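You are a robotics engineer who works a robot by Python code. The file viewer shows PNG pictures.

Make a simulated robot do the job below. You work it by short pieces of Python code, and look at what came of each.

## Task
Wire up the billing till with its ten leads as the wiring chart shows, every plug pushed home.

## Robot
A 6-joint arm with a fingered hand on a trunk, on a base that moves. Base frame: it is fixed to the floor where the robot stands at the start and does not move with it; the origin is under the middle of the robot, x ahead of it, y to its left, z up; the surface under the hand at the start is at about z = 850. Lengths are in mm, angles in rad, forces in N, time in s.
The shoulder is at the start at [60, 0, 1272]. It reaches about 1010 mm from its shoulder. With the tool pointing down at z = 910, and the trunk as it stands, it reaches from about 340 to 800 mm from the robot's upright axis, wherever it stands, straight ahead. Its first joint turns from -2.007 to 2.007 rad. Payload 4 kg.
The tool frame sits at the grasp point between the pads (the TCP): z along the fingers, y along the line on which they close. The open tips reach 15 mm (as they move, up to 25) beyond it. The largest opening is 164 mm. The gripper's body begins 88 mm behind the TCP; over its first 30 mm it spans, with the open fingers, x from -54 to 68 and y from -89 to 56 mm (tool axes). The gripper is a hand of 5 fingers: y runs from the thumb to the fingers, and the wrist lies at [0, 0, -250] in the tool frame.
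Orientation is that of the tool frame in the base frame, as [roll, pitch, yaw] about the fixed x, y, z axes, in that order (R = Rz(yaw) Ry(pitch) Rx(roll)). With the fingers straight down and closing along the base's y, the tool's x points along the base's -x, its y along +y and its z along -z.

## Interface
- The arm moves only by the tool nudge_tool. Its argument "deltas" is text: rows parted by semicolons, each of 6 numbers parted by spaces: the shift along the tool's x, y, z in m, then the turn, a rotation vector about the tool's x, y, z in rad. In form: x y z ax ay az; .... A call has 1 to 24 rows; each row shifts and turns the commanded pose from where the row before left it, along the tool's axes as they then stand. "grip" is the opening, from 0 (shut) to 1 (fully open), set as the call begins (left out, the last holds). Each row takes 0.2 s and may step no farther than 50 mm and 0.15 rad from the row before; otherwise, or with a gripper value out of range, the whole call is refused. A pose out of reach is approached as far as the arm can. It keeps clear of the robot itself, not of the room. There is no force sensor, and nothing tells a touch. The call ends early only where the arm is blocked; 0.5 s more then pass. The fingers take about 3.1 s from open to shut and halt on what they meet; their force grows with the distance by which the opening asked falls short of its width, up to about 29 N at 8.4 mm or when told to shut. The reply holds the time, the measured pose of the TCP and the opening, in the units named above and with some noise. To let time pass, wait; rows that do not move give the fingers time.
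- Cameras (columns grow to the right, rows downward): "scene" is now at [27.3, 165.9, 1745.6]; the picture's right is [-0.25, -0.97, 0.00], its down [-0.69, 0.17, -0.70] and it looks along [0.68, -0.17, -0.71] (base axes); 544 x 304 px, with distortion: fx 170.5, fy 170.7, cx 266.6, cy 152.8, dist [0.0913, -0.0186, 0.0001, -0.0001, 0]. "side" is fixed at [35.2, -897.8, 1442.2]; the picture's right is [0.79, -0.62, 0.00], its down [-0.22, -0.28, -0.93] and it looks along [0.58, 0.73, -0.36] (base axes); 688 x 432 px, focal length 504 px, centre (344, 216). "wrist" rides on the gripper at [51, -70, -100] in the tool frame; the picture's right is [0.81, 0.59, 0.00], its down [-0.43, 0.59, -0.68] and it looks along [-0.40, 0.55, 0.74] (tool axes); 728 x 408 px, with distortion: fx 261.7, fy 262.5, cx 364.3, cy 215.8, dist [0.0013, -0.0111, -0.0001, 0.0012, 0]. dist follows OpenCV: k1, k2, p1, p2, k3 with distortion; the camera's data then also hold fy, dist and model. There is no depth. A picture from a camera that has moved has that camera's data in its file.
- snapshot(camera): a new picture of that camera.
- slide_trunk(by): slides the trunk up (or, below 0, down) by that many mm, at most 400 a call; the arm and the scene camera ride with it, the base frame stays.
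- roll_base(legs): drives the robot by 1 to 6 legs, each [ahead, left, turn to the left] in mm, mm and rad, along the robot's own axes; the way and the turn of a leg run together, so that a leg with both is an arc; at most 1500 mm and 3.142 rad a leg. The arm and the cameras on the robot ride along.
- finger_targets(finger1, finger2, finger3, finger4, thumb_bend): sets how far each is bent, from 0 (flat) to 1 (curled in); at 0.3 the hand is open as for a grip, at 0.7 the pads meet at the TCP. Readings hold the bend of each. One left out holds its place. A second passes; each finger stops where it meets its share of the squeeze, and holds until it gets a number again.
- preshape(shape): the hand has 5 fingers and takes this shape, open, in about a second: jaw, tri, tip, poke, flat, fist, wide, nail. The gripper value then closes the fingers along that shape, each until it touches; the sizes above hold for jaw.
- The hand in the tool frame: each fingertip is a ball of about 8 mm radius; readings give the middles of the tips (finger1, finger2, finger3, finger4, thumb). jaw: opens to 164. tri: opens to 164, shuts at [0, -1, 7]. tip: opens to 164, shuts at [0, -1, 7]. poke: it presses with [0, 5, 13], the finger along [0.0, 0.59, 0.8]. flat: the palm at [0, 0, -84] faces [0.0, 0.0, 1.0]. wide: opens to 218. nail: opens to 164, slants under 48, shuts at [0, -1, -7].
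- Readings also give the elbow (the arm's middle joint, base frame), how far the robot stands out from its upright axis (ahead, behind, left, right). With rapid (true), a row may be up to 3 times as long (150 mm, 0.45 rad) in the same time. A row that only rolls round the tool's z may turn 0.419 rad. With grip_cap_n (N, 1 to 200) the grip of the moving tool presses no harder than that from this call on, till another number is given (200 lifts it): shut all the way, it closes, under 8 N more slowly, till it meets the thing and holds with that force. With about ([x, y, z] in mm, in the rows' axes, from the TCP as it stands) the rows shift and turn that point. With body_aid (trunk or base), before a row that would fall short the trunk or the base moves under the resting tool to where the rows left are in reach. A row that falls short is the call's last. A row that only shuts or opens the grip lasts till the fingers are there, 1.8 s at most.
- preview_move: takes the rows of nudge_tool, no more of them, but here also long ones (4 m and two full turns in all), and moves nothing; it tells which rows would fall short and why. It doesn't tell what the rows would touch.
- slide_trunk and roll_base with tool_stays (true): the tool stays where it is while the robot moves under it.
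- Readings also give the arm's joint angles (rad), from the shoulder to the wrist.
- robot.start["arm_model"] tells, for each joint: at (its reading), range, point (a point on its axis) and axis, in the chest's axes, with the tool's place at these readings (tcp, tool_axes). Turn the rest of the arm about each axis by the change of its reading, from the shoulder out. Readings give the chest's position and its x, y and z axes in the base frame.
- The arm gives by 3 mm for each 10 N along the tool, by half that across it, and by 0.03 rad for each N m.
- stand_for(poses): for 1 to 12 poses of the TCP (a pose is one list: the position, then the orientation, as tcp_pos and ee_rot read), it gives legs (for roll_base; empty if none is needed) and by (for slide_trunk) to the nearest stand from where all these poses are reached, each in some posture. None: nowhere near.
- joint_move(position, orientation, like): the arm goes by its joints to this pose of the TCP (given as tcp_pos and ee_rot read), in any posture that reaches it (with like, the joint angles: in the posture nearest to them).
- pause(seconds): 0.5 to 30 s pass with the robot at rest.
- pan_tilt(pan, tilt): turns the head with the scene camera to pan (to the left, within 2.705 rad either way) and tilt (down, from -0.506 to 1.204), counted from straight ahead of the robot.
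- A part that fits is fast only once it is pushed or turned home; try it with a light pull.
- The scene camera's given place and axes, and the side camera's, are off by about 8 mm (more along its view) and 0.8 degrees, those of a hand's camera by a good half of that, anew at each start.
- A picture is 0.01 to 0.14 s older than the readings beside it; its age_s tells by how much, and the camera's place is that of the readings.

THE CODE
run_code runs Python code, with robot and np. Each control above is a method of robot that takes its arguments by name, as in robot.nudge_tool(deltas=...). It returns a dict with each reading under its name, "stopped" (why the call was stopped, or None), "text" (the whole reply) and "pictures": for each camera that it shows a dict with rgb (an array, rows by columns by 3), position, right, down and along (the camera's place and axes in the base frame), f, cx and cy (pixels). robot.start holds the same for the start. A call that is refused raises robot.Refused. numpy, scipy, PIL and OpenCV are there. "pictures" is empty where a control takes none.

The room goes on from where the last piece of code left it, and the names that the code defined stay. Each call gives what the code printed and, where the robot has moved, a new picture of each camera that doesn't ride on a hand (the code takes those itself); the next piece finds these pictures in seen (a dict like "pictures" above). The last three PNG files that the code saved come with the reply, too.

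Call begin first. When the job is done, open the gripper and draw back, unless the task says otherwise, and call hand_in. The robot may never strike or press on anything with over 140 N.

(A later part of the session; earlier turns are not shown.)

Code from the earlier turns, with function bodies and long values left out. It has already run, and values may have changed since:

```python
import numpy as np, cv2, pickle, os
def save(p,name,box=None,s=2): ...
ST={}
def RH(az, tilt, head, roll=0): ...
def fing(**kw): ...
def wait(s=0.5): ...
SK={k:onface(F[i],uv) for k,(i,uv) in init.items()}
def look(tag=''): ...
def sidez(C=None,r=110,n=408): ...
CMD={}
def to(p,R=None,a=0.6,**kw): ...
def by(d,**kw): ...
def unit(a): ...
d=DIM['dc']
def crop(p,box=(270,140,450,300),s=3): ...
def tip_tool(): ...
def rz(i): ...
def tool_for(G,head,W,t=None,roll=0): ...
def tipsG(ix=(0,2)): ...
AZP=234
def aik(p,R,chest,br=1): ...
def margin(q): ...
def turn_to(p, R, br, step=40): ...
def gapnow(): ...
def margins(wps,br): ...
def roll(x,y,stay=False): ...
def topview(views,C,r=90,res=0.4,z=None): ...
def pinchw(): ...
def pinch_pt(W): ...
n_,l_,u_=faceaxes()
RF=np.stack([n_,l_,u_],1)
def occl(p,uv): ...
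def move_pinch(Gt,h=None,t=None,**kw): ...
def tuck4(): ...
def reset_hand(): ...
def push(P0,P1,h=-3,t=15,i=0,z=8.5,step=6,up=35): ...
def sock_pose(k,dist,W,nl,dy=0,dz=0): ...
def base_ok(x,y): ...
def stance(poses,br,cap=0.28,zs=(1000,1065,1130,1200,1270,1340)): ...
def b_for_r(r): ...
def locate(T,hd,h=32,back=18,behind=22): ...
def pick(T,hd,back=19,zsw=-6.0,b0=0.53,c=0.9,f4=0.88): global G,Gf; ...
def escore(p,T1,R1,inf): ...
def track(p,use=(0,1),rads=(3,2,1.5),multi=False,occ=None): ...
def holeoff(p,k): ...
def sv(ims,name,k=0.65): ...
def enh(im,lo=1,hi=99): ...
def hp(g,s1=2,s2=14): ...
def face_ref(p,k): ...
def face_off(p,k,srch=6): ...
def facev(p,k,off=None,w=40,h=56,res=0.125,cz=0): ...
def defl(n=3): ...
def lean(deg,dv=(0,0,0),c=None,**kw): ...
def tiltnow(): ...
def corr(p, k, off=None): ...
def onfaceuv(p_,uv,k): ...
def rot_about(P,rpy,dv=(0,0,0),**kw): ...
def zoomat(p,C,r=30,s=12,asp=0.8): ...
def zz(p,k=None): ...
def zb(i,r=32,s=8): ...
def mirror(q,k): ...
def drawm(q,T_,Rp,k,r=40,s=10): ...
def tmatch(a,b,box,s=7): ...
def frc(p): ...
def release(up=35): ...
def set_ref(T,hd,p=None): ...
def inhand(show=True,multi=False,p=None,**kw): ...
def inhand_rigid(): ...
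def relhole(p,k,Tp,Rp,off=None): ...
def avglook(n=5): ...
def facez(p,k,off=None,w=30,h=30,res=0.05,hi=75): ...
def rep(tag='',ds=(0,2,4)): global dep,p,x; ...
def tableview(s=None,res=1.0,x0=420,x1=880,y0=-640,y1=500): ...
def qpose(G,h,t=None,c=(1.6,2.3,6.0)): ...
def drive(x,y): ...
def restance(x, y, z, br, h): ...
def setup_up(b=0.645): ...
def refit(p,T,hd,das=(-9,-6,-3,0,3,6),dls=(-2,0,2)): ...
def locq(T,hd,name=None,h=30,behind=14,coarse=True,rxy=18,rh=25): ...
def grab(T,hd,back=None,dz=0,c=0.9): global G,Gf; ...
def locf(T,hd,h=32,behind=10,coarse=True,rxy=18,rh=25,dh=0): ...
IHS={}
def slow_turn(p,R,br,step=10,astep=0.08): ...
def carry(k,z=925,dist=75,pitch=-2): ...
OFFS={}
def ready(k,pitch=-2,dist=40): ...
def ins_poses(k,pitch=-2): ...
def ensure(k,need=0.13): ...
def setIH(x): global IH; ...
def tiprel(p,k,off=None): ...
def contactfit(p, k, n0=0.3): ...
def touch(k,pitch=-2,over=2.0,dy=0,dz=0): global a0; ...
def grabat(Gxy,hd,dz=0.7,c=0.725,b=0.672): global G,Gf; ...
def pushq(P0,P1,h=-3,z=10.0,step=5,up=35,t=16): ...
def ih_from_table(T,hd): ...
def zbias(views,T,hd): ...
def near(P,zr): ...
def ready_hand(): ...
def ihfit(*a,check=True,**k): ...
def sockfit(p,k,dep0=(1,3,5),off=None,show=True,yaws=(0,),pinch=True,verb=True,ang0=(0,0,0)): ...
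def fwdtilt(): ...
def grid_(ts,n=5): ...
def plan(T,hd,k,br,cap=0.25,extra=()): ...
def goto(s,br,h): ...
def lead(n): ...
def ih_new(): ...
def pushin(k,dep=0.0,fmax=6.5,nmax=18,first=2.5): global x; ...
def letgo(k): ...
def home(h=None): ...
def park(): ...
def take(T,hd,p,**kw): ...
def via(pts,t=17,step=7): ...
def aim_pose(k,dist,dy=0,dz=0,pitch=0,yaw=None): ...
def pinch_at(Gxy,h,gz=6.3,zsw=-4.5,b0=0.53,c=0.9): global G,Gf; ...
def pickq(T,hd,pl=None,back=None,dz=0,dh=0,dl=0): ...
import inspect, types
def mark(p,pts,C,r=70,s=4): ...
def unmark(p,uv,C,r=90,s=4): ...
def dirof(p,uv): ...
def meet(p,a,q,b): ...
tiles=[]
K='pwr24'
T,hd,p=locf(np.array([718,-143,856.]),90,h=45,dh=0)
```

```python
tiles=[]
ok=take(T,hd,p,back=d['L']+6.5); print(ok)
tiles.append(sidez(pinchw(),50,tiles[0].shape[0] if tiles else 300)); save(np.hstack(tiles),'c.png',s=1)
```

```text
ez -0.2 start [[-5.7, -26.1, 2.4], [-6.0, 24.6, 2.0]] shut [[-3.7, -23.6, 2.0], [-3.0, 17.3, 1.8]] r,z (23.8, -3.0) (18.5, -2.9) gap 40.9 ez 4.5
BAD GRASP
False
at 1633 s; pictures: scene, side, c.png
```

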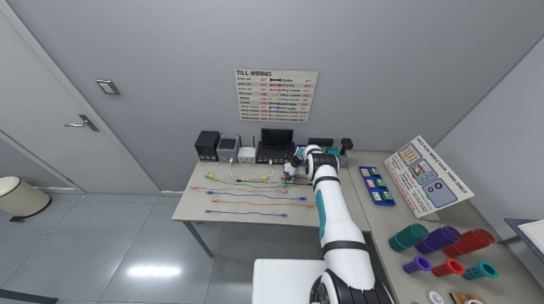

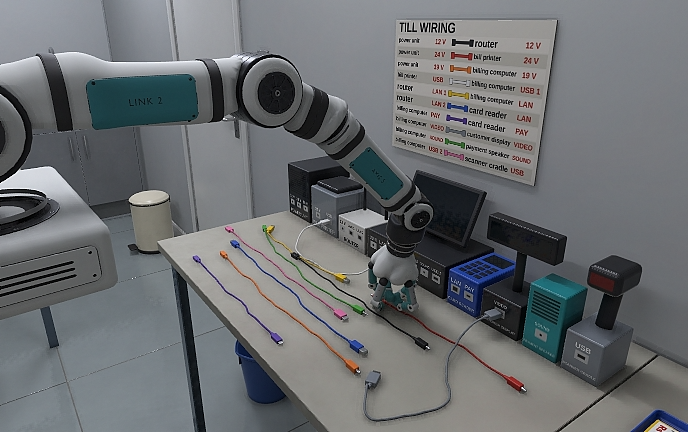

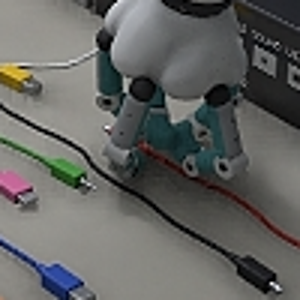

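```python
for i in range(5):
    by([0,0,1.5],a=0,step=1.5); wait(0.5); print(tipsG(),rz(0),rz(2),round(gapnow(),1),defl(1)[0])
    if gapnow()<20: break
p=look(); save(crop(p),'c.png',s=1)
```

```text
[[-4.6, -25.1, 1.0], [-3.3, 17.5, 1.2]] (24.9, -1.0, -2.8) (19.3, 0.7, -2.9) 42.6 [ 1.2 -1.8  2.4]
[[-4.1, -26.3, 1.5], [-0.8, 15.6, 1.8]] (27.3, -1.4, -2.3) (15.9, 1.3, -1.9) 42.1 [ 0.1 -1.2  2. ]
[[-1.3, -25.7, 1.9], [1.0, 8.7, 2.7]] (24.6, -2.4, -0.9) (10.6, 0.7, -1.2) 34.5 [ 1.7 -0.4  1.7]
[[-1.6, -24.1, 2.0], [4.3, 1.2, 2.7]] (24.4, -1.1, -1.0) (1.8, -0.1, -0.2) 26.0 [0.5 0.5 0.6]
[[-0.2, -24.4, 1.5], [4.1, 0.3, 3.8]] (23.9, -2.1, 0.4) (1.4, -0.1, -0.8) 25.2 [ 0.9  0.5 -0.4]
at 1638 s; pictures: scene, side, c.png
```

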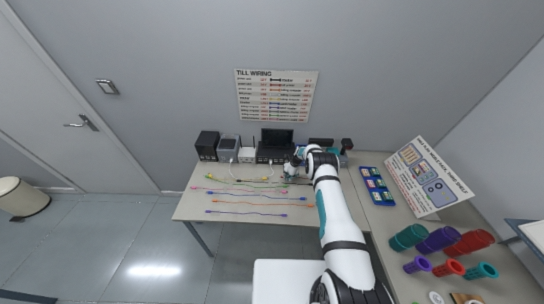

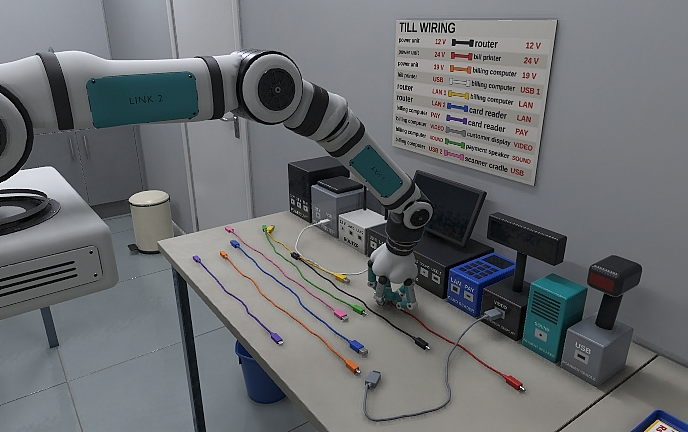

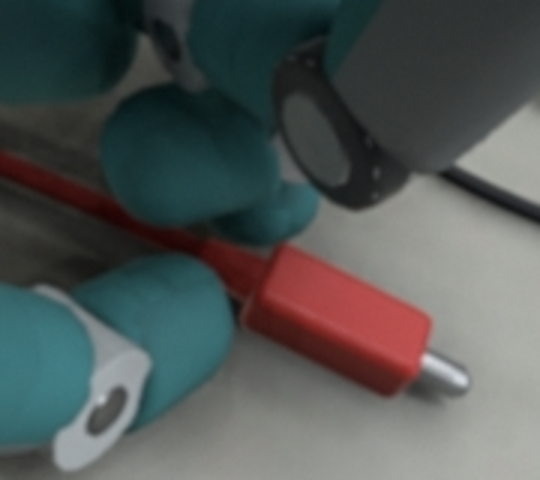

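```python
by([0,0,12],step=3,a=0); print(rz(0),rz(2)); p=look(); tiles=[crop(p)]
by([0,0,30],step=8,a=0.5); tiles.append(sidez(pinchw(),60,tiles[0].shape[0])); save(np.hstack(tiles),'c.png',s=1)
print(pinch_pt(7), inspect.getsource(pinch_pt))
```

```text
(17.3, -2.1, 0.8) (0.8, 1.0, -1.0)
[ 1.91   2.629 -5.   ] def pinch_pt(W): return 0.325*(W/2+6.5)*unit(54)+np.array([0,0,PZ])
at 1641 s; pictures: scene, side, c.png
```

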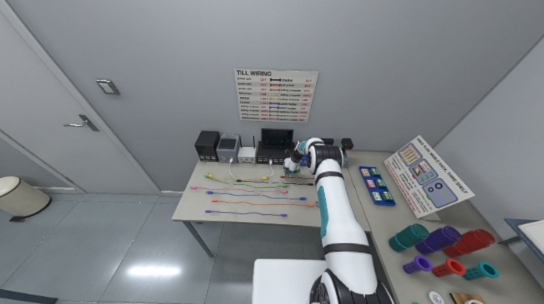

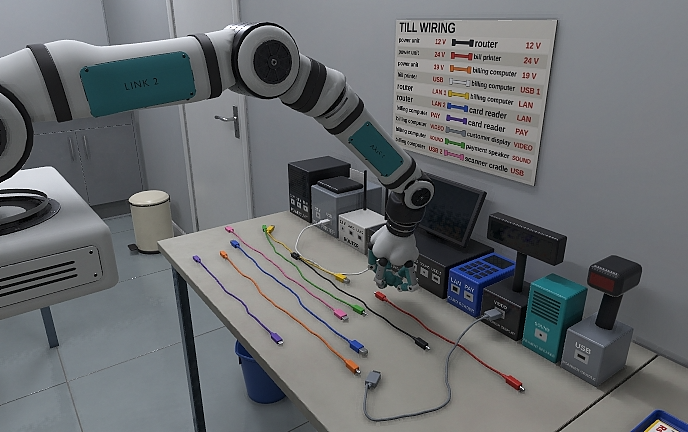

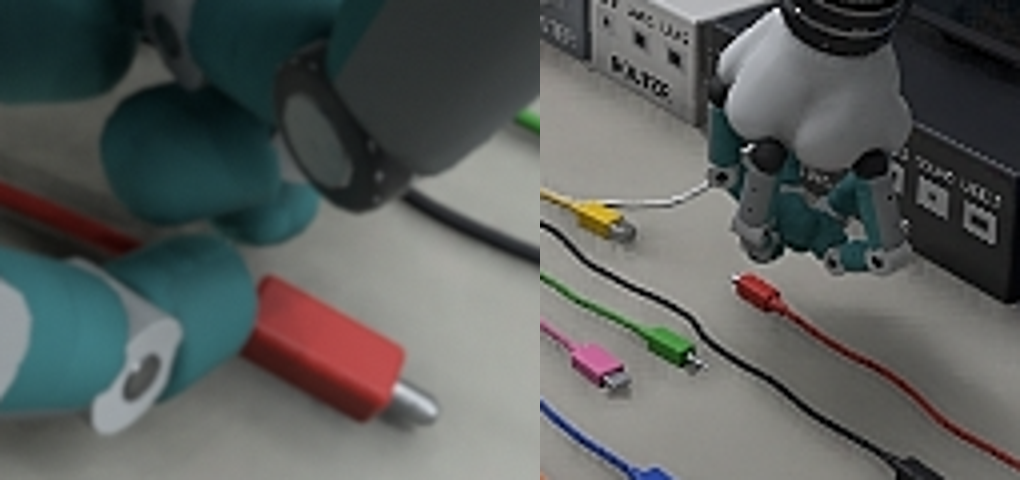

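```python
for w in (0,0.5,0.7):
    ready_hand(); t0=ST['time']
    fing(finger1=0.53,finger3=0.53); a=(rz(0)[::2],rz(2)[::2]); t1=ST['time']
    if w: wait(w)
    b=(rz(0)[::2],rz(2)[::2]); t2=ST['time']; fing(finger1=0.9,finger3=0.9); print(w,a,b,'->',rz(0)[::2],rz(2)[::2],round(t1-t0,2),round(t2-t1,2),round(ST['time']-t2,2))
ready_hand()
```

```text
f4 (-14.3, 0.0, -18.8) [0.75, 0.76, 0.75, 0.86, 1.0]
0 ((19.6, -22.3), (20.6, -19.1)) ((19.6, -22.3), (20.6, -19.1)) -> (7.4, -7.9) (7.1, -7.9) 1.2 0.0 1.3
f4 (-14.6, 0.6, -18.1) [0.75, 0.76, 0.75, 0.86, 1.0]
0.5 ((20.3, -22.2), (20.5, -19.9)) ((22.5, -14.7), (24.8, -11.9)) -> (5.8, -7.9) (5.5, -8.3) 1.2 0.5 1.3
f4 (-14.7, 0.4, -19.4) [0.76, 0.76, 0.76, 0.86, 1.0]
0.7 ((19.3, -22.9), (20.5, -19.1)) ((24.2, -12.6), (27.1, -8.4)) -> (5.5, -8.6) (6.0, -7.1) 1.2 0.7 1.3
f4 (-14.7, 0.9, -19.0) [0.75, 0.76, 0.76, 0.86, 1.0]
at 1690 s; pictures: scene, side
```

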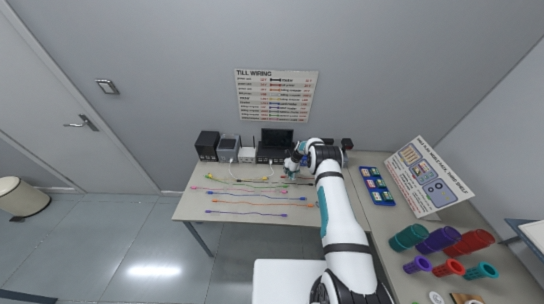

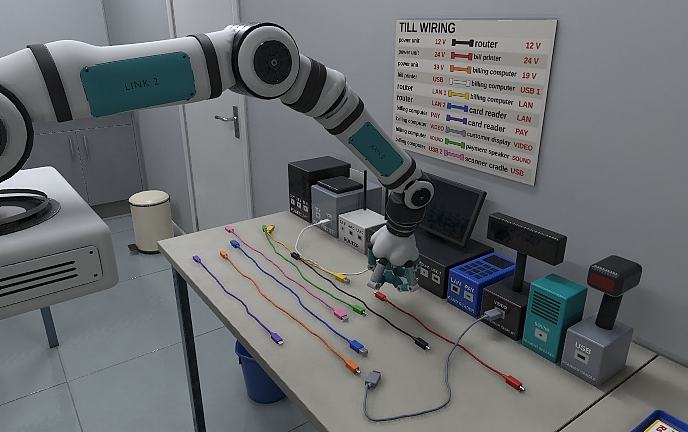

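```python
def pickq(T,hd,pl=None,back=None,dz=0,dh=0,dl=0,zsw=-4.5):
    back=d['L']+5.5 if back is None else back
    pinch_at(T-back*unit(hd)+dl*unit(hd+90),hd+dh,gz=6.3+dz,zsw=zsw)
tiles=[]
T,hd,p=locf(T+[3,0,0],hd,h=45,dh=0)
ok=take(T,hd,p,back=d['L']+6.5,dz=0.6,zsw=-7); print(ok)
tiles.append(sidez(pinchw(),50,tiles[0].shape[0])); save(np.hstack(tiles),'c.png',s=1)
```

```text
sil 0.76 [ 723.7 -149.2  856.4] 84.62281127192489
fit [ 722.1 -147.8  856.4] 87.3 117 0.28
 ez -0.3 start [[-4.6, -26.7, 1.2], [-4.2, 23.2, -0.6]] shut [[0.5, -12.1, -0.3], [0.2, 6.8, 0.5]] r,z (10.5, -3.9) (9.8, -4.9) gap 18.9 ez 0.8
ih [34.   0.9 -2.6] [-3.4  0.5 -2.5] n 116 0.23 sc 71 tip [-20.5 -31.5  10.8] gap 18.0
True
at 1698 s; pictures: scene, side, c.png
```

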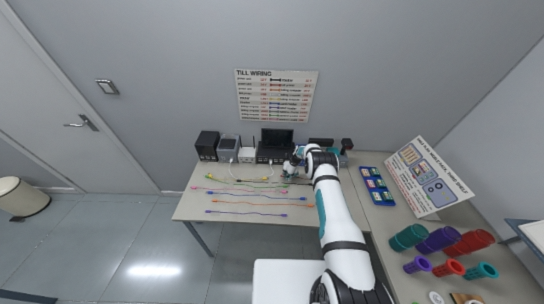

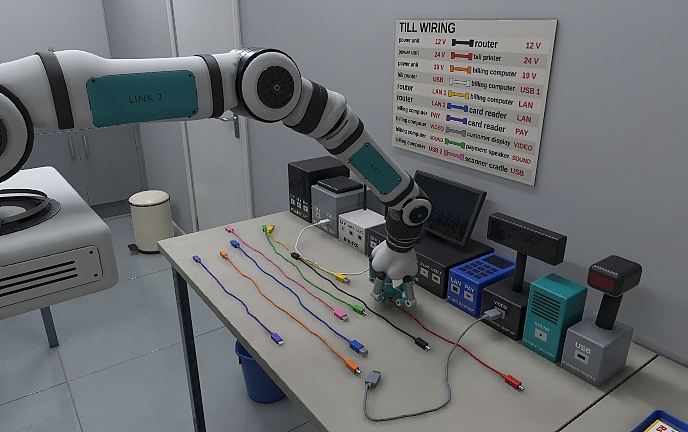

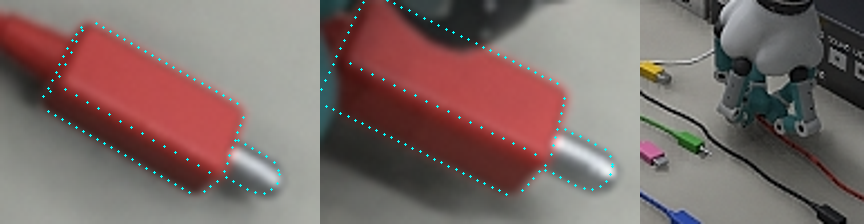

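```python
tiles=[]
via([(724,-165,920,87),(728,-70,1000,80),(725,10,1100,70)],step=8); tiles.append(sidez(np.array([720,-150,1000.]),280,500))
via([(720,-90,1210,55),(715,-130,1290,45)],t=20,step=8); tiles.append(sidez(np.array([720,-150,1080.]),280,500))
save(np.hstack(tiles),'b.png',s=1); tiles=[]; ihfit(); save(np.hstack(tiles),'c.png',s=1)
print(plan(np.array([500,420,856.]),10,'pwr24',2,extra=[tool_for([480,440,1290],20,7,t=20),tool_for([600,440,1100],10,7,t=20)]))
```

```text
via ok, gap 17.9
via ok, gap 16.7
ih [33.7  0.2 -3. ] [-1.3 -9.5 -3.3] n 120 0.24 sc 81 tip [-20.4 -33.4   3.9] gap 16.7
stance (0.23, 240, 900, 1340.5)
(0.23, 240, 900, 1340.5)
at 1716 s; pictures: scene, side, b.png, c.png
```

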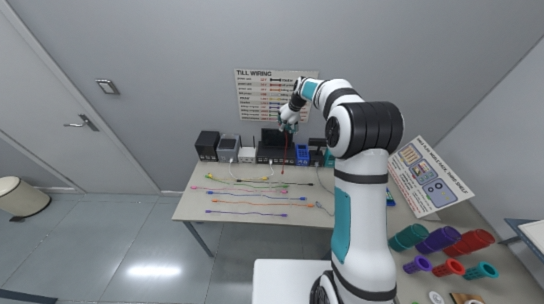

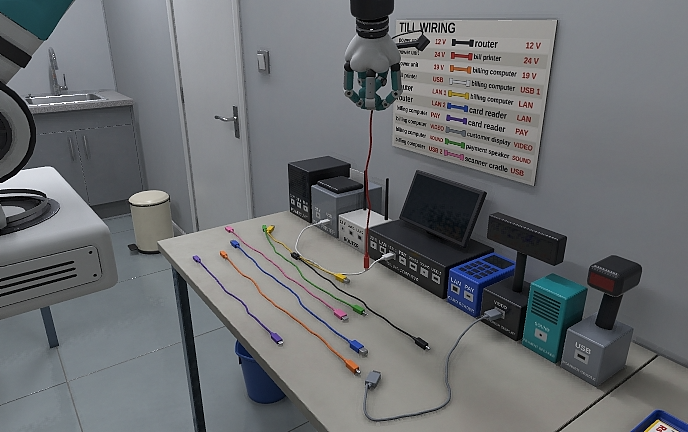

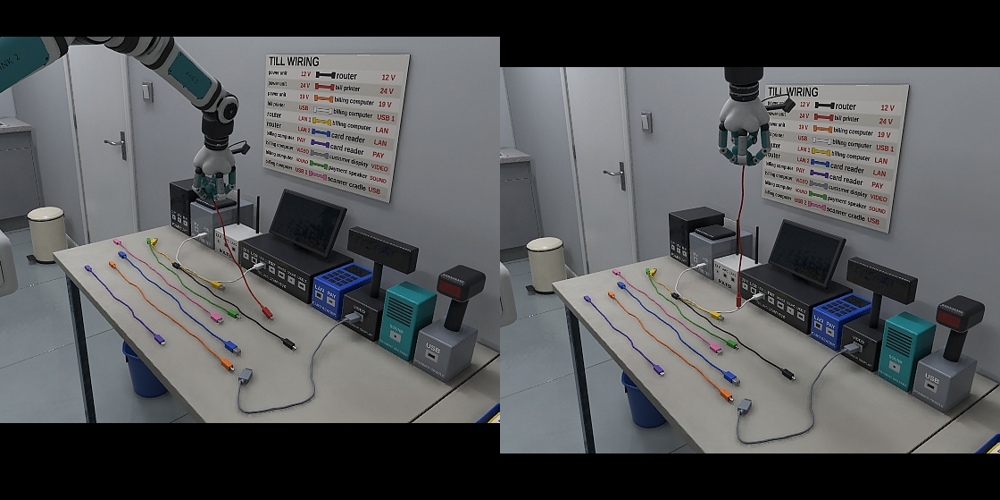

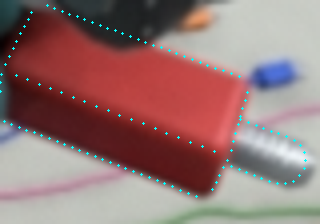

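```python
tiles=[]
via([(600,-130,1280,35)],t=20,step=10)
drive(-15,325); print(pinchw(),gapnow()); ihfit()
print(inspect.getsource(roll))
roll(240,900,stay=True); print(pinchw(),gapnow(),ST['joint angles']); ihfit()
save(np.hstack(tiles),'c.png',s=1)
```

```text
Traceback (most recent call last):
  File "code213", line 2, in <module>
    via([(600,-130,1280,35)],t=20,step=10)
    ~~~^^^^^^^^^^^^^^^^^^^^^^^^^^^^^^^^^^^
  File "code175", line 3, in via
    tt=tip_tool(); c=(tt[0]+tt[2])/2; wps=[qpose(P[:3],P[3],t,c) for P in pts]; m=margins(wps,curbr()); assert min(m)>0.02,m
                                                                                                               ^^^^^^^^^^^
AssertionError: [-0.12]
at 1716 s; pictures: none, as the robot has not moved
```

```python
tt=tip_tool(); c=(tt[0]+tt[2])/2
for h in (35,50,70):
    for t in (10,20): print(h,t,margins([qpose([600,-130,1280],h,t,c),qpose([600,-200,1280],h,t,c),qpose([600,-300,1280],h,t,c)],2), [round(margin(aik(*qpose([600,425,1280],h,t,c),np.array([x,y,1340.]),2)),2) for x,y in ((-15,400),(60,550),(150,700),(240,900))])
```

```text
35 10 [-0.26, -0.11, 0.09] [np.float64(-0.11), np.float64(0.24), np.float64(0.37), np.float64(0.21)]
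35 20 [-0.12, 0.05, 0.27] [np.float64(0.06), np.float64(0.37), np.float64(0.39), np.float64(0.17)]
50 10 [0.04, 0.18, 0.35] [np.float64(0.19), np.float64(0.38), np.float64(0.32), np.float64(0.16)]
50 20 [0.22, 0.37, 0.43] [np.float64(0.37), np.float64(0.42), np.float64(0.29), np.float64(0.06)]
70 10 [0.33, 0.32, 0.27] [np.float64(0.32), np.float64(0.31), np.float64(0.25), np.float64(0.09)]
70 20 [0.41, 0.36, 0.28] [np.float64(0.36), np.float64(0.28), np.float64(0.16), np.float64(-0.06)]
at 1716 s; pictures: none, as the robot has not moved
```

```python
tiles=[]
via([(600,-200,1280,50)],t=18,step=10)
drive(-15,395); print(pinchw(),gapnow()); ihfit()
roll(140,690,stay=True); via([(600,425,1280,30)],t=16,step=10); roll(240,900,stay=True); print(pinchw(),gapnow(),ST['joint angles']); ihfit()
save(np.hstack(tiles),'c.png',s=1)
```

```text
via ok, gap 16.7
base [-15.0, 402.7, -0.008]
[ 602.217  429.881 1279.994] 16.69191421017973
ih [33.6  0.3 -3.2] [ -1.8 -11.1  -4.4] n 89 0.15 sc 55 tip [-19.8 -33.9   2.9] gap 16.7
base [137.5, 698.2, -0.002] tcp [604.1, 437.7, 1275.3] q [0.735, 0.192, 0.0, 1.895, 0.358, 1.093, 1.997] []
via ok, gap 16.7
base [242.6, 905.3, 0.01] tcp [603.4, 434.8, 1274.7] q [1.129, 0.405, 0.0, 1.595, 0.304, 1.18, 1.995] []
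[ 601.747  430.934 1278.758] 16.69191421017973 [1.129, 0.405, 0.0, 1.595, 0.304, 1.18, 1.995]
ih [33.5  0.1 -3.1] [ -1.7 -10.4  -3.9] n 88 0.16 sc 54 tip [-19.9 -33.7   3.3] gap 16.7
at 1741 s; pictures: scene, side, c.png
```

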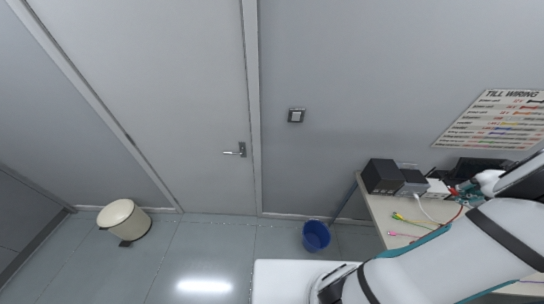

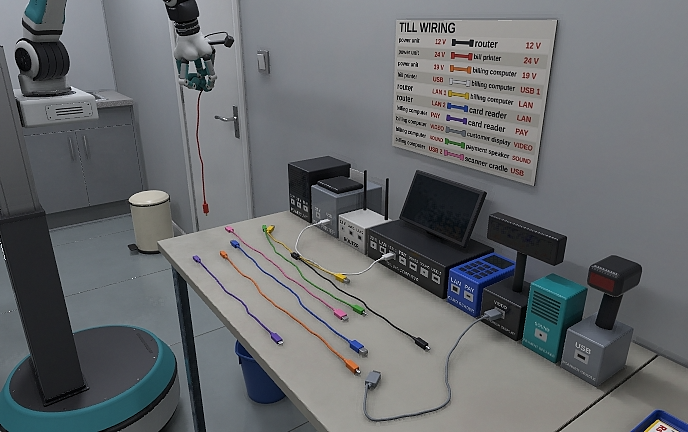

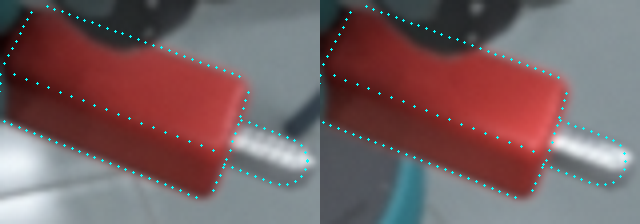

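```python
tiles=[]
via([(470,420,1240,20),(480,418,1212,15),(540,415,1200,12),(620,410,1165,10),(700,402,1095,6),(745,395,1020,3),(755,390,960,0)],t=17,step=8)
ihfit(); save(np.hstack(tiles),'c.png',s=1); save(sidez(np.array([620,400,880.]),200,600),'b.png',s=1)
print(margins(ins_poses(K),2))
```

```text
via ok, gap 16.7
ih [34.  -0.2 -3.2] [-8.2 -2.6 -5.3] n 105 0.19 sc 74 tip [-17.9 -33.9   9. ] gap 16.7
[0.31, 0.2, -0.07, 0.09]
at 1759 s; pictures: scene, side, c.png, b.png
```

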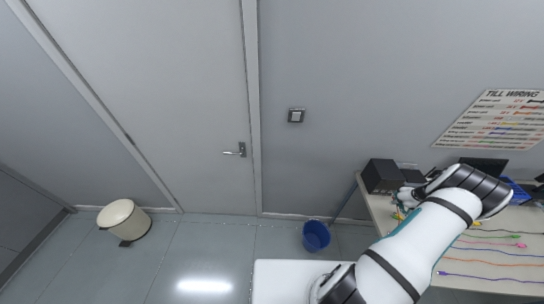

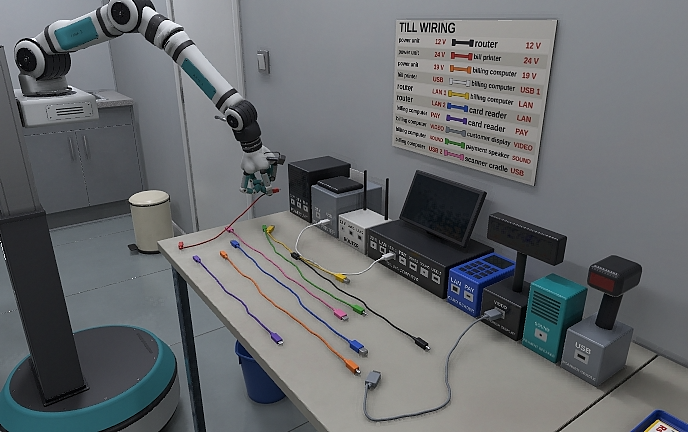

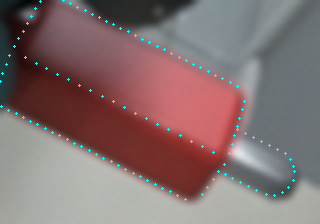

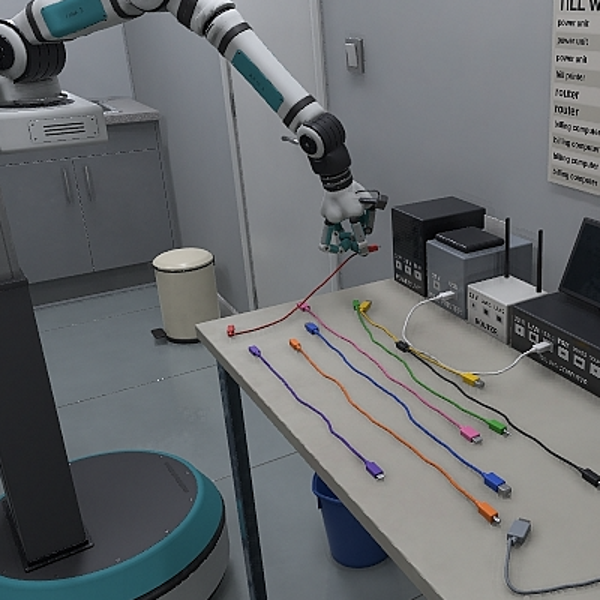

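```python
tiles=[]
ensure(K); carry(K,z=925,dist=65); p=ready(K); p=touch(K)
save(grid_(tiles),'c.png',s=1)
```

```text
margins [0.31, 0.2, -0.07, 0.09] -> (0.25, 260, 850, 1341.4)
base [257.6, 848.6, -0.005] tcp [758.7, 392.7, 958.8] q [0.89, 0.986, 0.0, 1.531, 0.506, 0.49, 2.438] []
[0.48, 0.4, 0.25, 0.33]
carried, gap 16.7 q [0.935, 1.148, 0.0, 1.321, 0.504, 0.693, 2.398]
ih [34.1  0.6 -3.6] [-10.5  -3.6  -7.2] n 132 0.23 sc 85 tip [-17.2 -34.4   8.8] gap 16.7
margins [0.36, 0.21, 0.3] fwd tilt 14.2
ih [34.2  0.6 -3.6] [-12.1  -2.5  -7. ] n 132 0.22 sc 87 tip [-17.2 -34.3   9.6] gap 16.7
hole [ 0.    0.84 -0.41] 0.98
ih [34.2  0.7 -3.8] [-12.3  -2.3  -7. ] n 133 0.22 sc 88 tip [-17.2 -34.2   9.9] gap 16.7
ih [34.2  0.6 -3.6] [-11.9  -1.5  -6.5] n 131 0.23 sc 83 tip [-17.3 -34.   10.3] gap 16.7
 at13 [-12.9   1.6  -0.1] (array([ 0. , -0.5, -0. ]), 0.85)
ih [34.2  0.6 -3.7] [-12.3  -2.3  -7.2] n 129 0.22 sc 82 tip [-17.  -34.3   9.8] gap 16.7
 at5 [-5.6 -0.1 -1.6] (array([ 0.  ,  1.25, -0.25]), 0.84)
ih [34.2  0.6 -3.7] [-12.2  -2.1  -6.9] n 129 0.21 sc 83 tip [-17.1 -34.2  10. ] gap 16.7
 at5 [-5.7 -0.4 -0.3] (array([ 0.  ,  0.75, -0.75]), 0.83)
  face off [ 0.75 -0.75] 0.83
ih [33.6  0.1 -3.4] [-13.1  -3.4  -8.1] n 126 0.18 sc 87 tip [-15.8 -34.7   8.4] gap 15.4
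 touch [ 0.2 -1.4  2. ] on face [ 0.3 -1.2  1.8] defl [-1.6  0.4  0.1] fingers [-0.7 -0.1 -0.4 -0.3]
  face off [-1.  1.] 0.71
at 1770 s; pictures: scene, side, b.png, c.png
```

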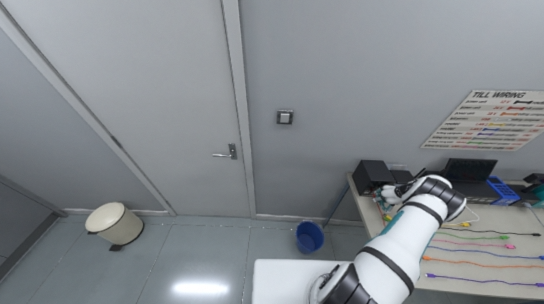

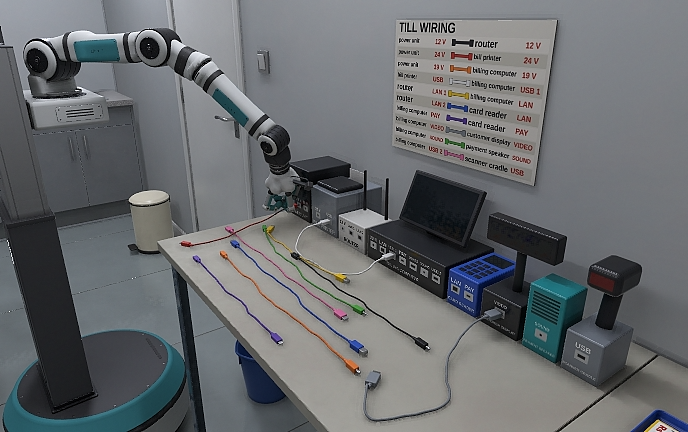

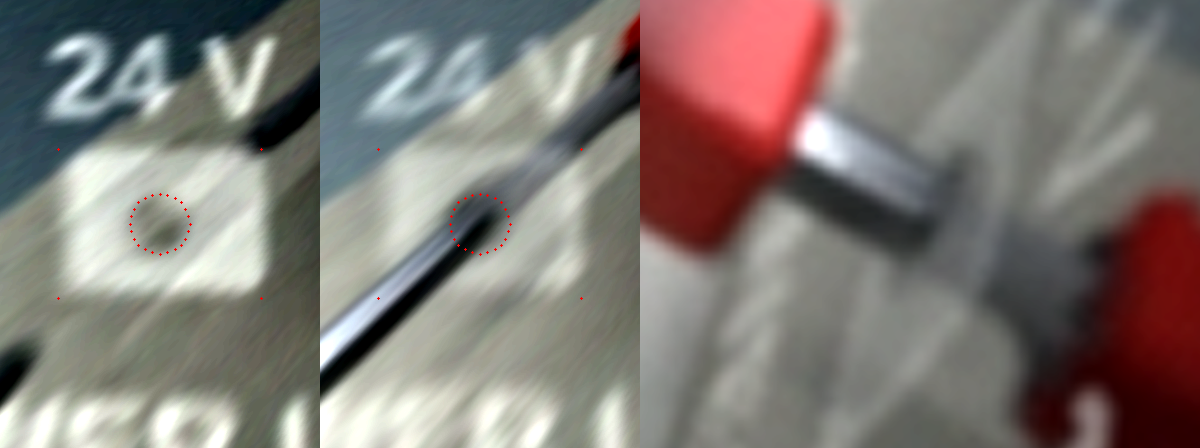

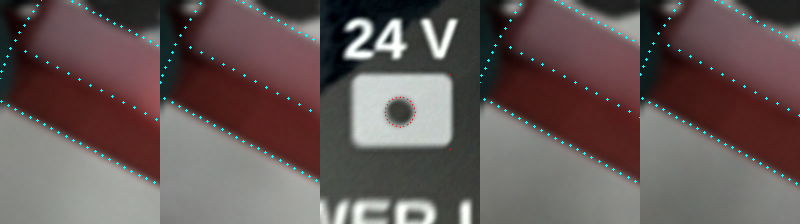

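```python
def retouch(k,dy,dz,back=3.5,fwd=None):
    by(-back*n_,step=1.8,a=0); by(RF@np.array([0,dy,dz]),step=2,a=0); p,_,_=ihfit(show=False); e=tiprel(p,k); print(' off',e.round(1)); f0=facev(p,k)
    by((back if fwd is None else fwd)*n_,step=1.2,a=0); p,_,_=ihfit(show=False)
    print(' touch',tiprel(p,k).round(1),'on face',contactfit(p,k).round(1),'defl',defl(1)[0],'fingers',frc(p))
    save(np.hstack([f0,facev(p,k),cv2.resize(zoomat(p,SK[k],30,8),(560,448))]),'b.png',s=1); return p
p=retouch(K,0.8,-1.5)
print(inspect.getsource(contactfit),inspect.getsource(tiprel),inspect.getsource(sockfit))
```

```text
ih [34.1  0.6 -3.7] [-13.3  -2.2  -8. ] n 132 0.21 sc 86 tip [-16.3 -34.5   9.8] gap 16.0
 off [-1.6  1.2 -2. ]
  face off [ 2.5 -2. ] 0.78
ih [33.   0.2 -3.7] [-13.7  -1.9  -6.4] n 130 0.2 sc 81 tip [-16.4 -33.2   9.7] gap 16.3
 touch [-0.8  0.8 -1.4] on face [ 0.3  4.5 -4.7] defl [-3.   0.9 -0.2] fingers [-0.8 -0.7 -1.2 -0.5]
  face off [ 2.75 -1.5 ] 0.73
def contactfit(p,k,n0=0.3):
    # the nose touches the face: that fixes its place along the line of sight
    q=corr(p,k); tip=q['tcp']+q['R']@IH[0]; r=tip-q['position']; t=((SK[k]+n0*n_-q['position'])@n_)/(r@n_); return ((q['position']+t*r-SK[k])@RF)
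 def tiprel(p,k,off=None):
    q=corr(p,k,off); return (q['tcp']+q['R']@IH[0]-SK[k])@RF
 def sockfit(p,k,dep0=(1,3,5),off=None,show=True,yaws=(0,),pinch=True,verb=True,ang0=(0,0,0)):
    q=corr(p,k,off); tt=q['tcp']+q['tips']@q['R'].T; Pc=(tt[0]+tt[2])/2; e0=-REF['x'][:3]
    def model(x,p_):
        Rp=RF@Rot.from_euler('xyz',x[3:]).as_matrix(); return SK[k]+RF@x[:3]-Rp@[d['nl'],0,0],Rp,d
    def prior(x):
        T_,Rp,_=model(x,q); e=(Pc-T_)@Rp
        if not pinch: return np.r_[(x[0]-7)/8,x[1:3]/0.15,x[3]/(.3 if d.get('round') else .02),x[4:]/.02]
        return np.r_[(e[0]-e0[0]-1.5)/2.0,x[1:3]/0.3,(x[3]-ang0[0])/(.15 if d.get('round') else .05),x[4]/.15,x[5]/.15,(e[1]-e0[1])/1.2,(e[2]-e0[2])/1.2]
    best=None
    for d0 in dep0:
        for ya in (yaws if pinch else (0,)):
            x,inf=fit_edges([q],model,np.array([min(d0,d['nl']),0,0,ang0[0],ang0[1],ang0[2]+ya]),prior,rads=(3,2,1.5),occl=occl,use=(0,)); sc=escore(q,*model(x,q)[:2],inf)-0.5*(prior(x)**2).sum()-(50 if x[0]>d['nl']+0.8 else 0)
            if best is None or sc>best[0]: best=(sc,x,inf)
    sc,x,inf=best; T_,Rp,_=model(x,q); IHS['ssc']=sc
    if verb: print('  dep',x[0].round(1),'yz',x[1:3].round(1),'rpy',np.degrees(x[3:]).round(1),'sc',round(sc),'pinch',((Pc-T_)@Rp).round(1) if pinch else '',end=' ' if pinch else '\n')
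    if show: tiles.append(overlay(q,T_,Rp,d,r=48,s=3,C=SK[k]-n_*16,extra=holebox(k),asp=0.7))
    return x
at 1772 s; pictures: scene, side, b.png
```

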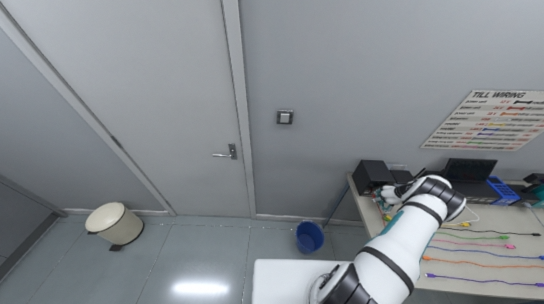

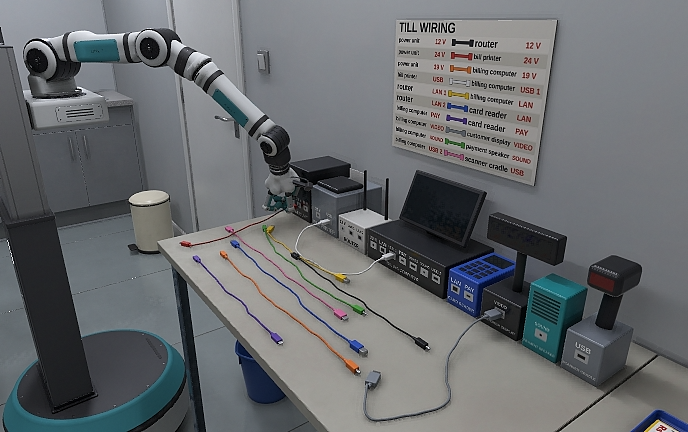

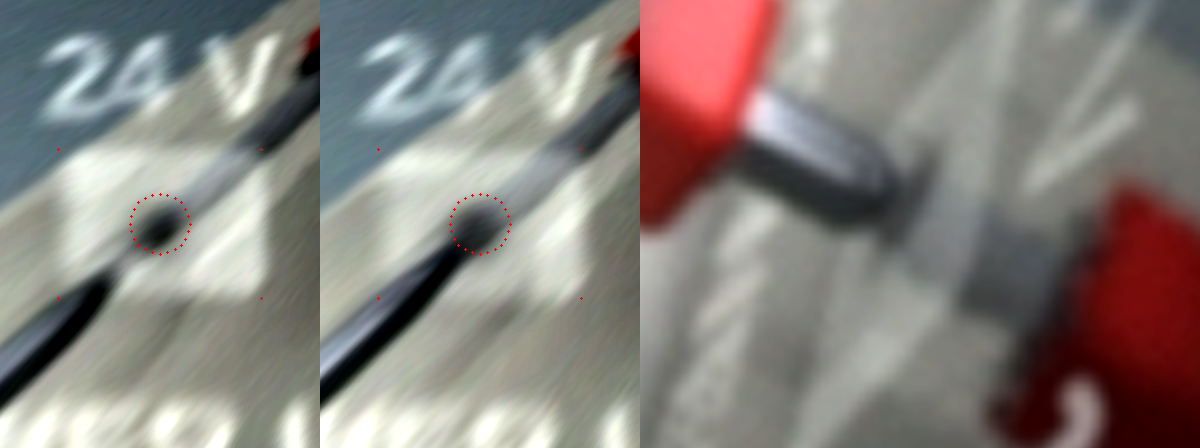

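```python
p=retouch(K,-1.0,1.7,back=4.5,fwd=4.5); x=sockfit(p,K,dep0=(0.5,2,3.5)); print(); save(tiles[-1],'c.png',s=2)
```

```text
ih [34.   0.7 -3.9] [-14.8   0.5  -6.1] n 133 0.25 sc 80 tip [-17.  -33.2  11.9] gap 16.6
 off [-2.7  2.7 -3.1]
  face off [ 1.5  -0.25] 0.8
ih [32.9  0.2 -3.6] [-16.3   0.9  -5.8] n 136 0.22 sc 85 tip [-16.2 -32.5  11.5] gap 16.1
 touch [-0.9  0.9 -1.8] on face [ 0.3  4.7 -5.3] defl [-2.5  0.7 -1.1] fingers [-0.8 -0.7 -1.2 -0.3]
  face off [ 1.5 -1.5] 0.72
  dep -1.0 yz [-0.3 -0.5] rpy [-5.1 -0.7  0.4] sc 75 pinch [-34.1  -0.1   3.5]
at 1774 s; pictures: scene, side, b.png, c.png
```

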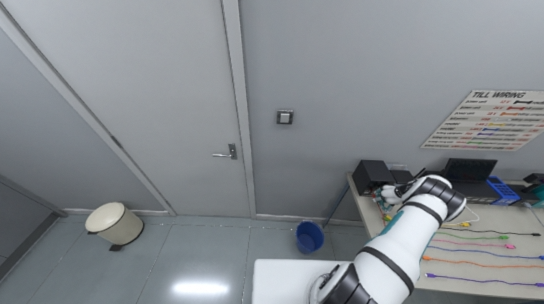

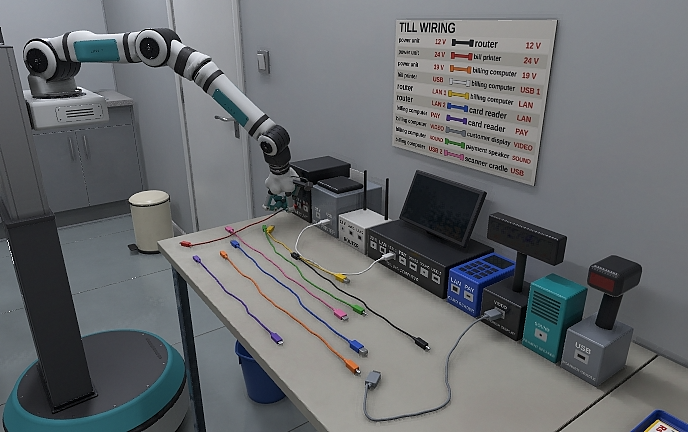

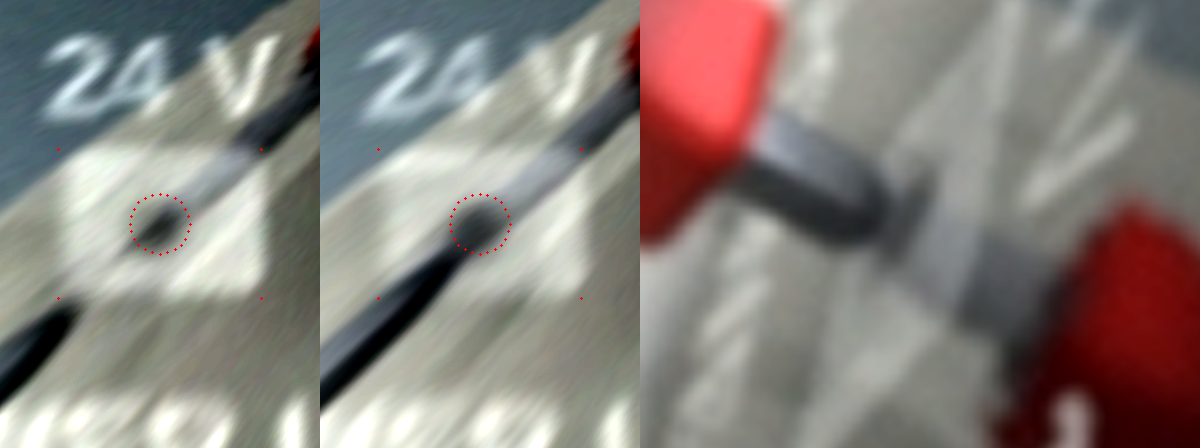

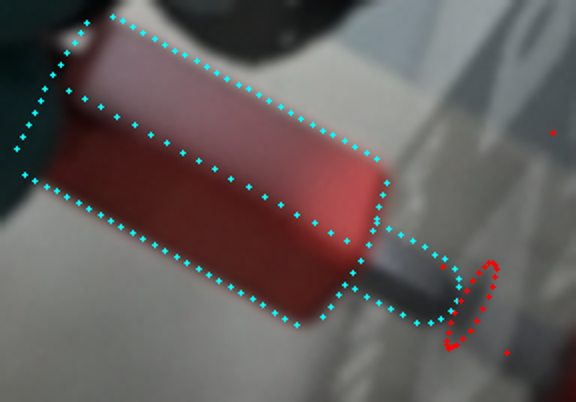

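```python
tiles=[]
by(-9*n_,step=2.5,a=0); p,_,_=ihfit(show=False)
def reaim(k,dy,dz,pitch=-3,over=2.5):
    xs=[]; o=OFFS[k]
    p,_,_=ihfit(show=False); to(*aim_pose(k,7,o[1]+dy,o[2]+dz,pitch=pitch),step=3,a=0.3)
    for it in range(3):
        p,_,_=ihfit(show=(it==0)); xs.append(IHS['x']); setIH(np.mean(xs[-3:],0)); e=tiprel(p,k); print(' at',e.round(1))
        if np.hypot(e[1]-dy,e[2]-dz)<0.8 and e[0]>-6: break
        by(RF@np.array([-4.5-e[0],(dy-e[1])*.8,(dz-e[2])*.8]),step=2,a=0)
    f0=facev(p,k); by(RF@np.array([over-e[0],(dy-e[1])*.4*(it<2),(dz-e[2])*.4*(it<2)]),step=1.2,a=0)
    p,_,_=ihfit(); print(' touch',tiprel(p,k).round(1),'defl',defl(1)[0],'fingers',frc(p))
    save(np.hstack([f0,facev(p,k),cv2.resize(zoomat(p,SK[k],30,8),(560,448))]),'b.png',s=1); return p
p=reaim(K,-1.1,1.4); x=sockfit(p,K,dep0=(0.5,2,3.5)); print(); save(tiles[-1],'c.png',s=2)
```

```text
ih [33.8  0.7 -4.1] [-15.1   1.7  -5.7] n 140 0.24 sc 87 tip [-16.8 -32.6  13. ] gap 16.0
ih [33.8  0.7 -4.1] [-15.    1.6  -5.9] n 139 0.24 sc 89 tip [-16.7 -32.7  12.9] gap 16.0
ih [34.   0.9 -4.5] [-13.6   2.3  -5.5] n 138 0.24 sc 86 tip [-17.1 -32.3  13.8] gap 15.6
 at [-8.6  0.8  0.3]
ih [34.1  0.7 -4.3] [-13.    2.8  -5.4] n 132 0.21 sc 87 tip [-17.1 -32.3  14. ] gap 15.6
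 at [-5.  -0.1 -0.1]
ih [33.8  0.8 -4.4] [-13.1   1.7  -6. ] n 136 0.21 sc 92 tip [-16.8 -32.6  13.2] gap 15.6
 at [-2.9 -0.9  1.6]
  face off [-0.5   0.25] 0.8
ih [33.1  0.3 -4.1] [-14.6   3.3  -4.7] n 135 0.25 sc 83 tip [-16.7 -31.5  13.8] gap 15.5
 touch [ 0.3 -2.   2.1] defl [-1.5 -0.4 -0. ] fingers [-0.8 -0.9 -1.  -1.2]
  face off [ 0.25 -0.  ] 0.78
  dep 0.5 yz [0.  0.3] rpy [0.5 0.6 4.2] sc 79 pinch [-35.   -0.1   3.6]
at 1779 s; pictures: scene, side, b.png, c.png
```

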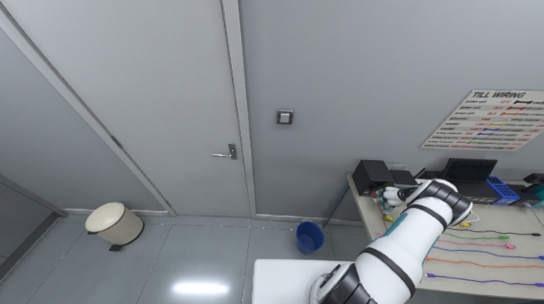

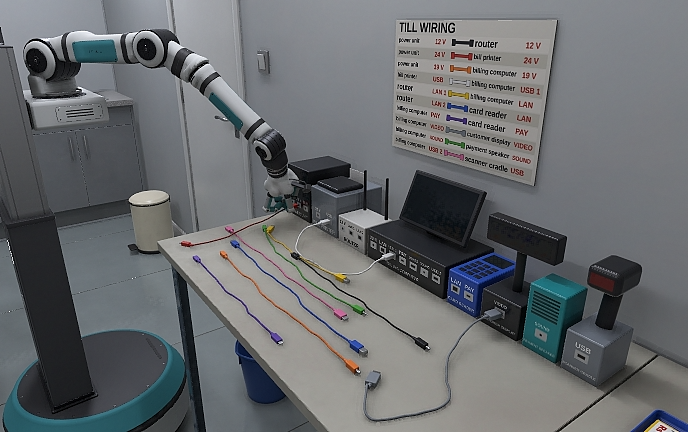

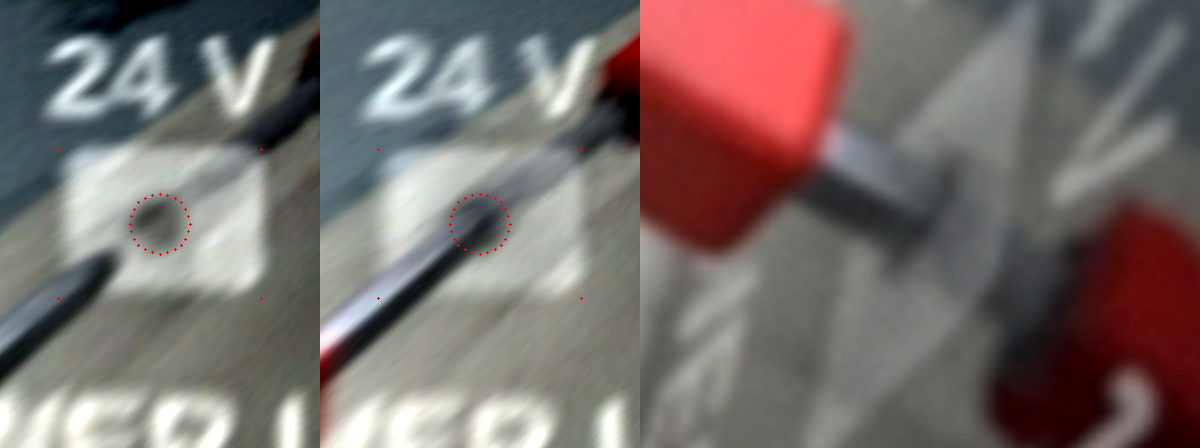

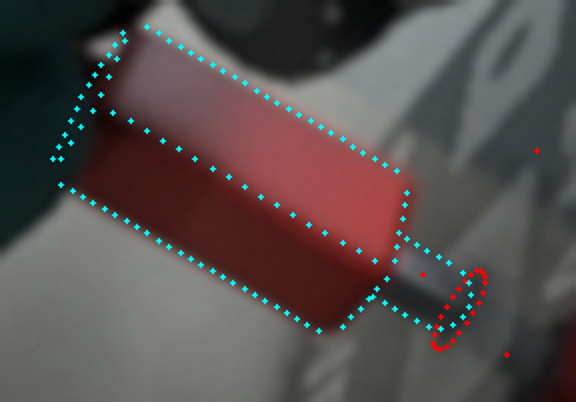

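```python
tiles=[]
ok=pushin(K,dep=0.55); print(ok,fwdtilt()); save(grid_([cv2.resize(t,None,fx=1.3,fy=1.3) for t in tiles[-8:]],4),'c.png',s=1)
```

```text
d1.5 f1.9 r0 p-1 y4 s69 g16 | d1.9 f2.9 r0 p-1 y1 s78 g17 | d2.7 f3.3 r0 p0 y0 s77 g17 | d3.0 f4.0 r1 p-1 y1 s74 g15 | d3.4 f5.9 r1 p-2 y1 s79 g15 | d4.2 f4.7 r0 p-2 y1 s76 g17 | d4.5 f5.8 r0 p-2 y0 s73 g16 | d7.3 f3.8 r0 p0 y-2 s75 g16 | d8.4 f4.8 r1 p0 y0 s73 g16 | d8.1 f6.7 r1 p1 y1 s76 g17
True 23.839305641429025
at 1788 s; pictures: scene, side, c.png
```

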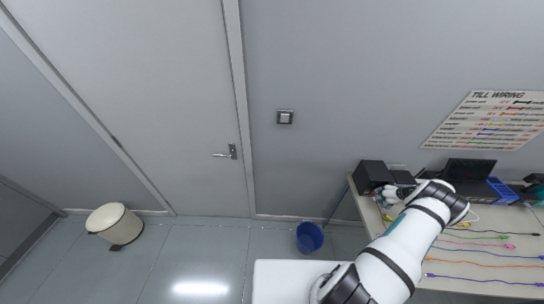

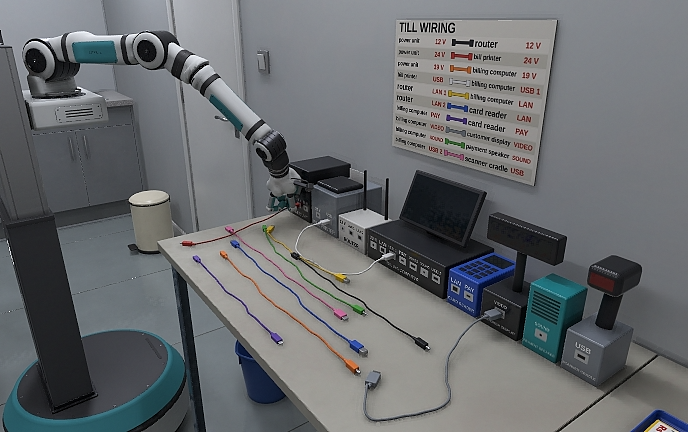

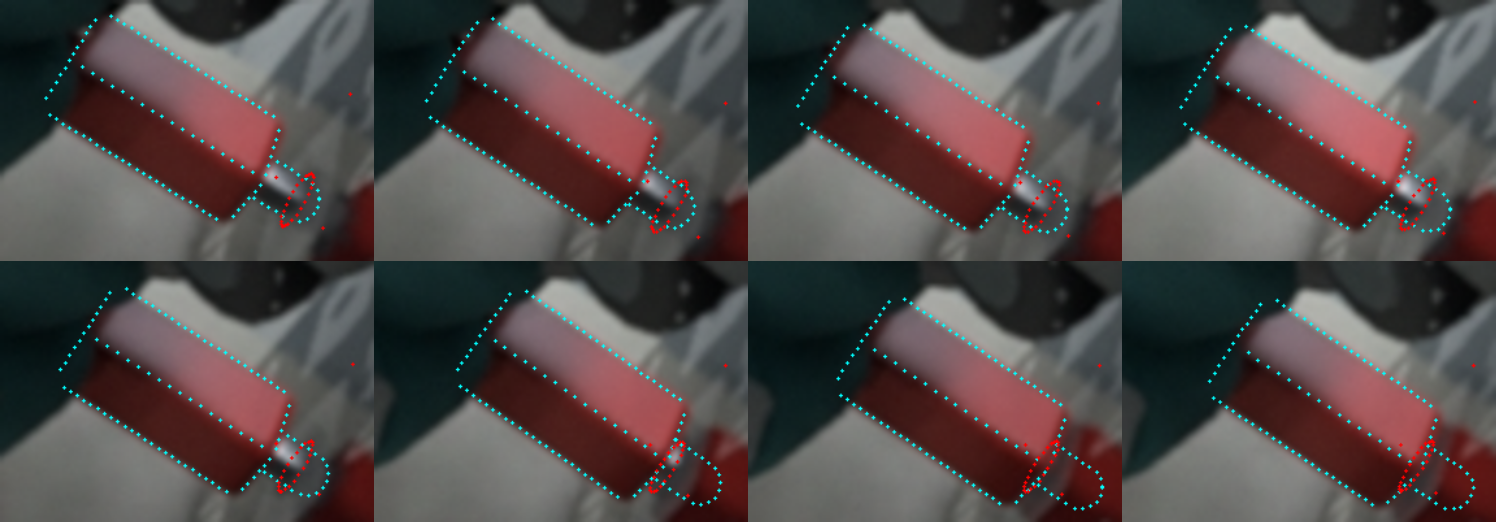

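```python
tiles=[]
p=letgo(K)
to(np.array([640,420,1000.]),CMD['R'],step=25,a=0.7); turn_to(np.array([530,440,985.]),RH(AZP,10,20),2); ready_hand(); p=avglook(2)
save(topview([p],np.array([520,400,855.]),r=110,res=0.35),'a.png',s=1); save(sidez(np.array([560,400,860.]),120,500),'b.png',s=1)
```

```text
dep 8.6 yz [0.1 0.2] rpy [ 1.5 -0.1  0.3] sc 83 pinch 
gap to face ('red', 0.4)
f4 (-15.0, -0.2, -19.1) [0.75, 0.76, 0.75, 0.86, 1.0]
at 1808 s; pictures: scene, side, z.png, a.png, b.png
```

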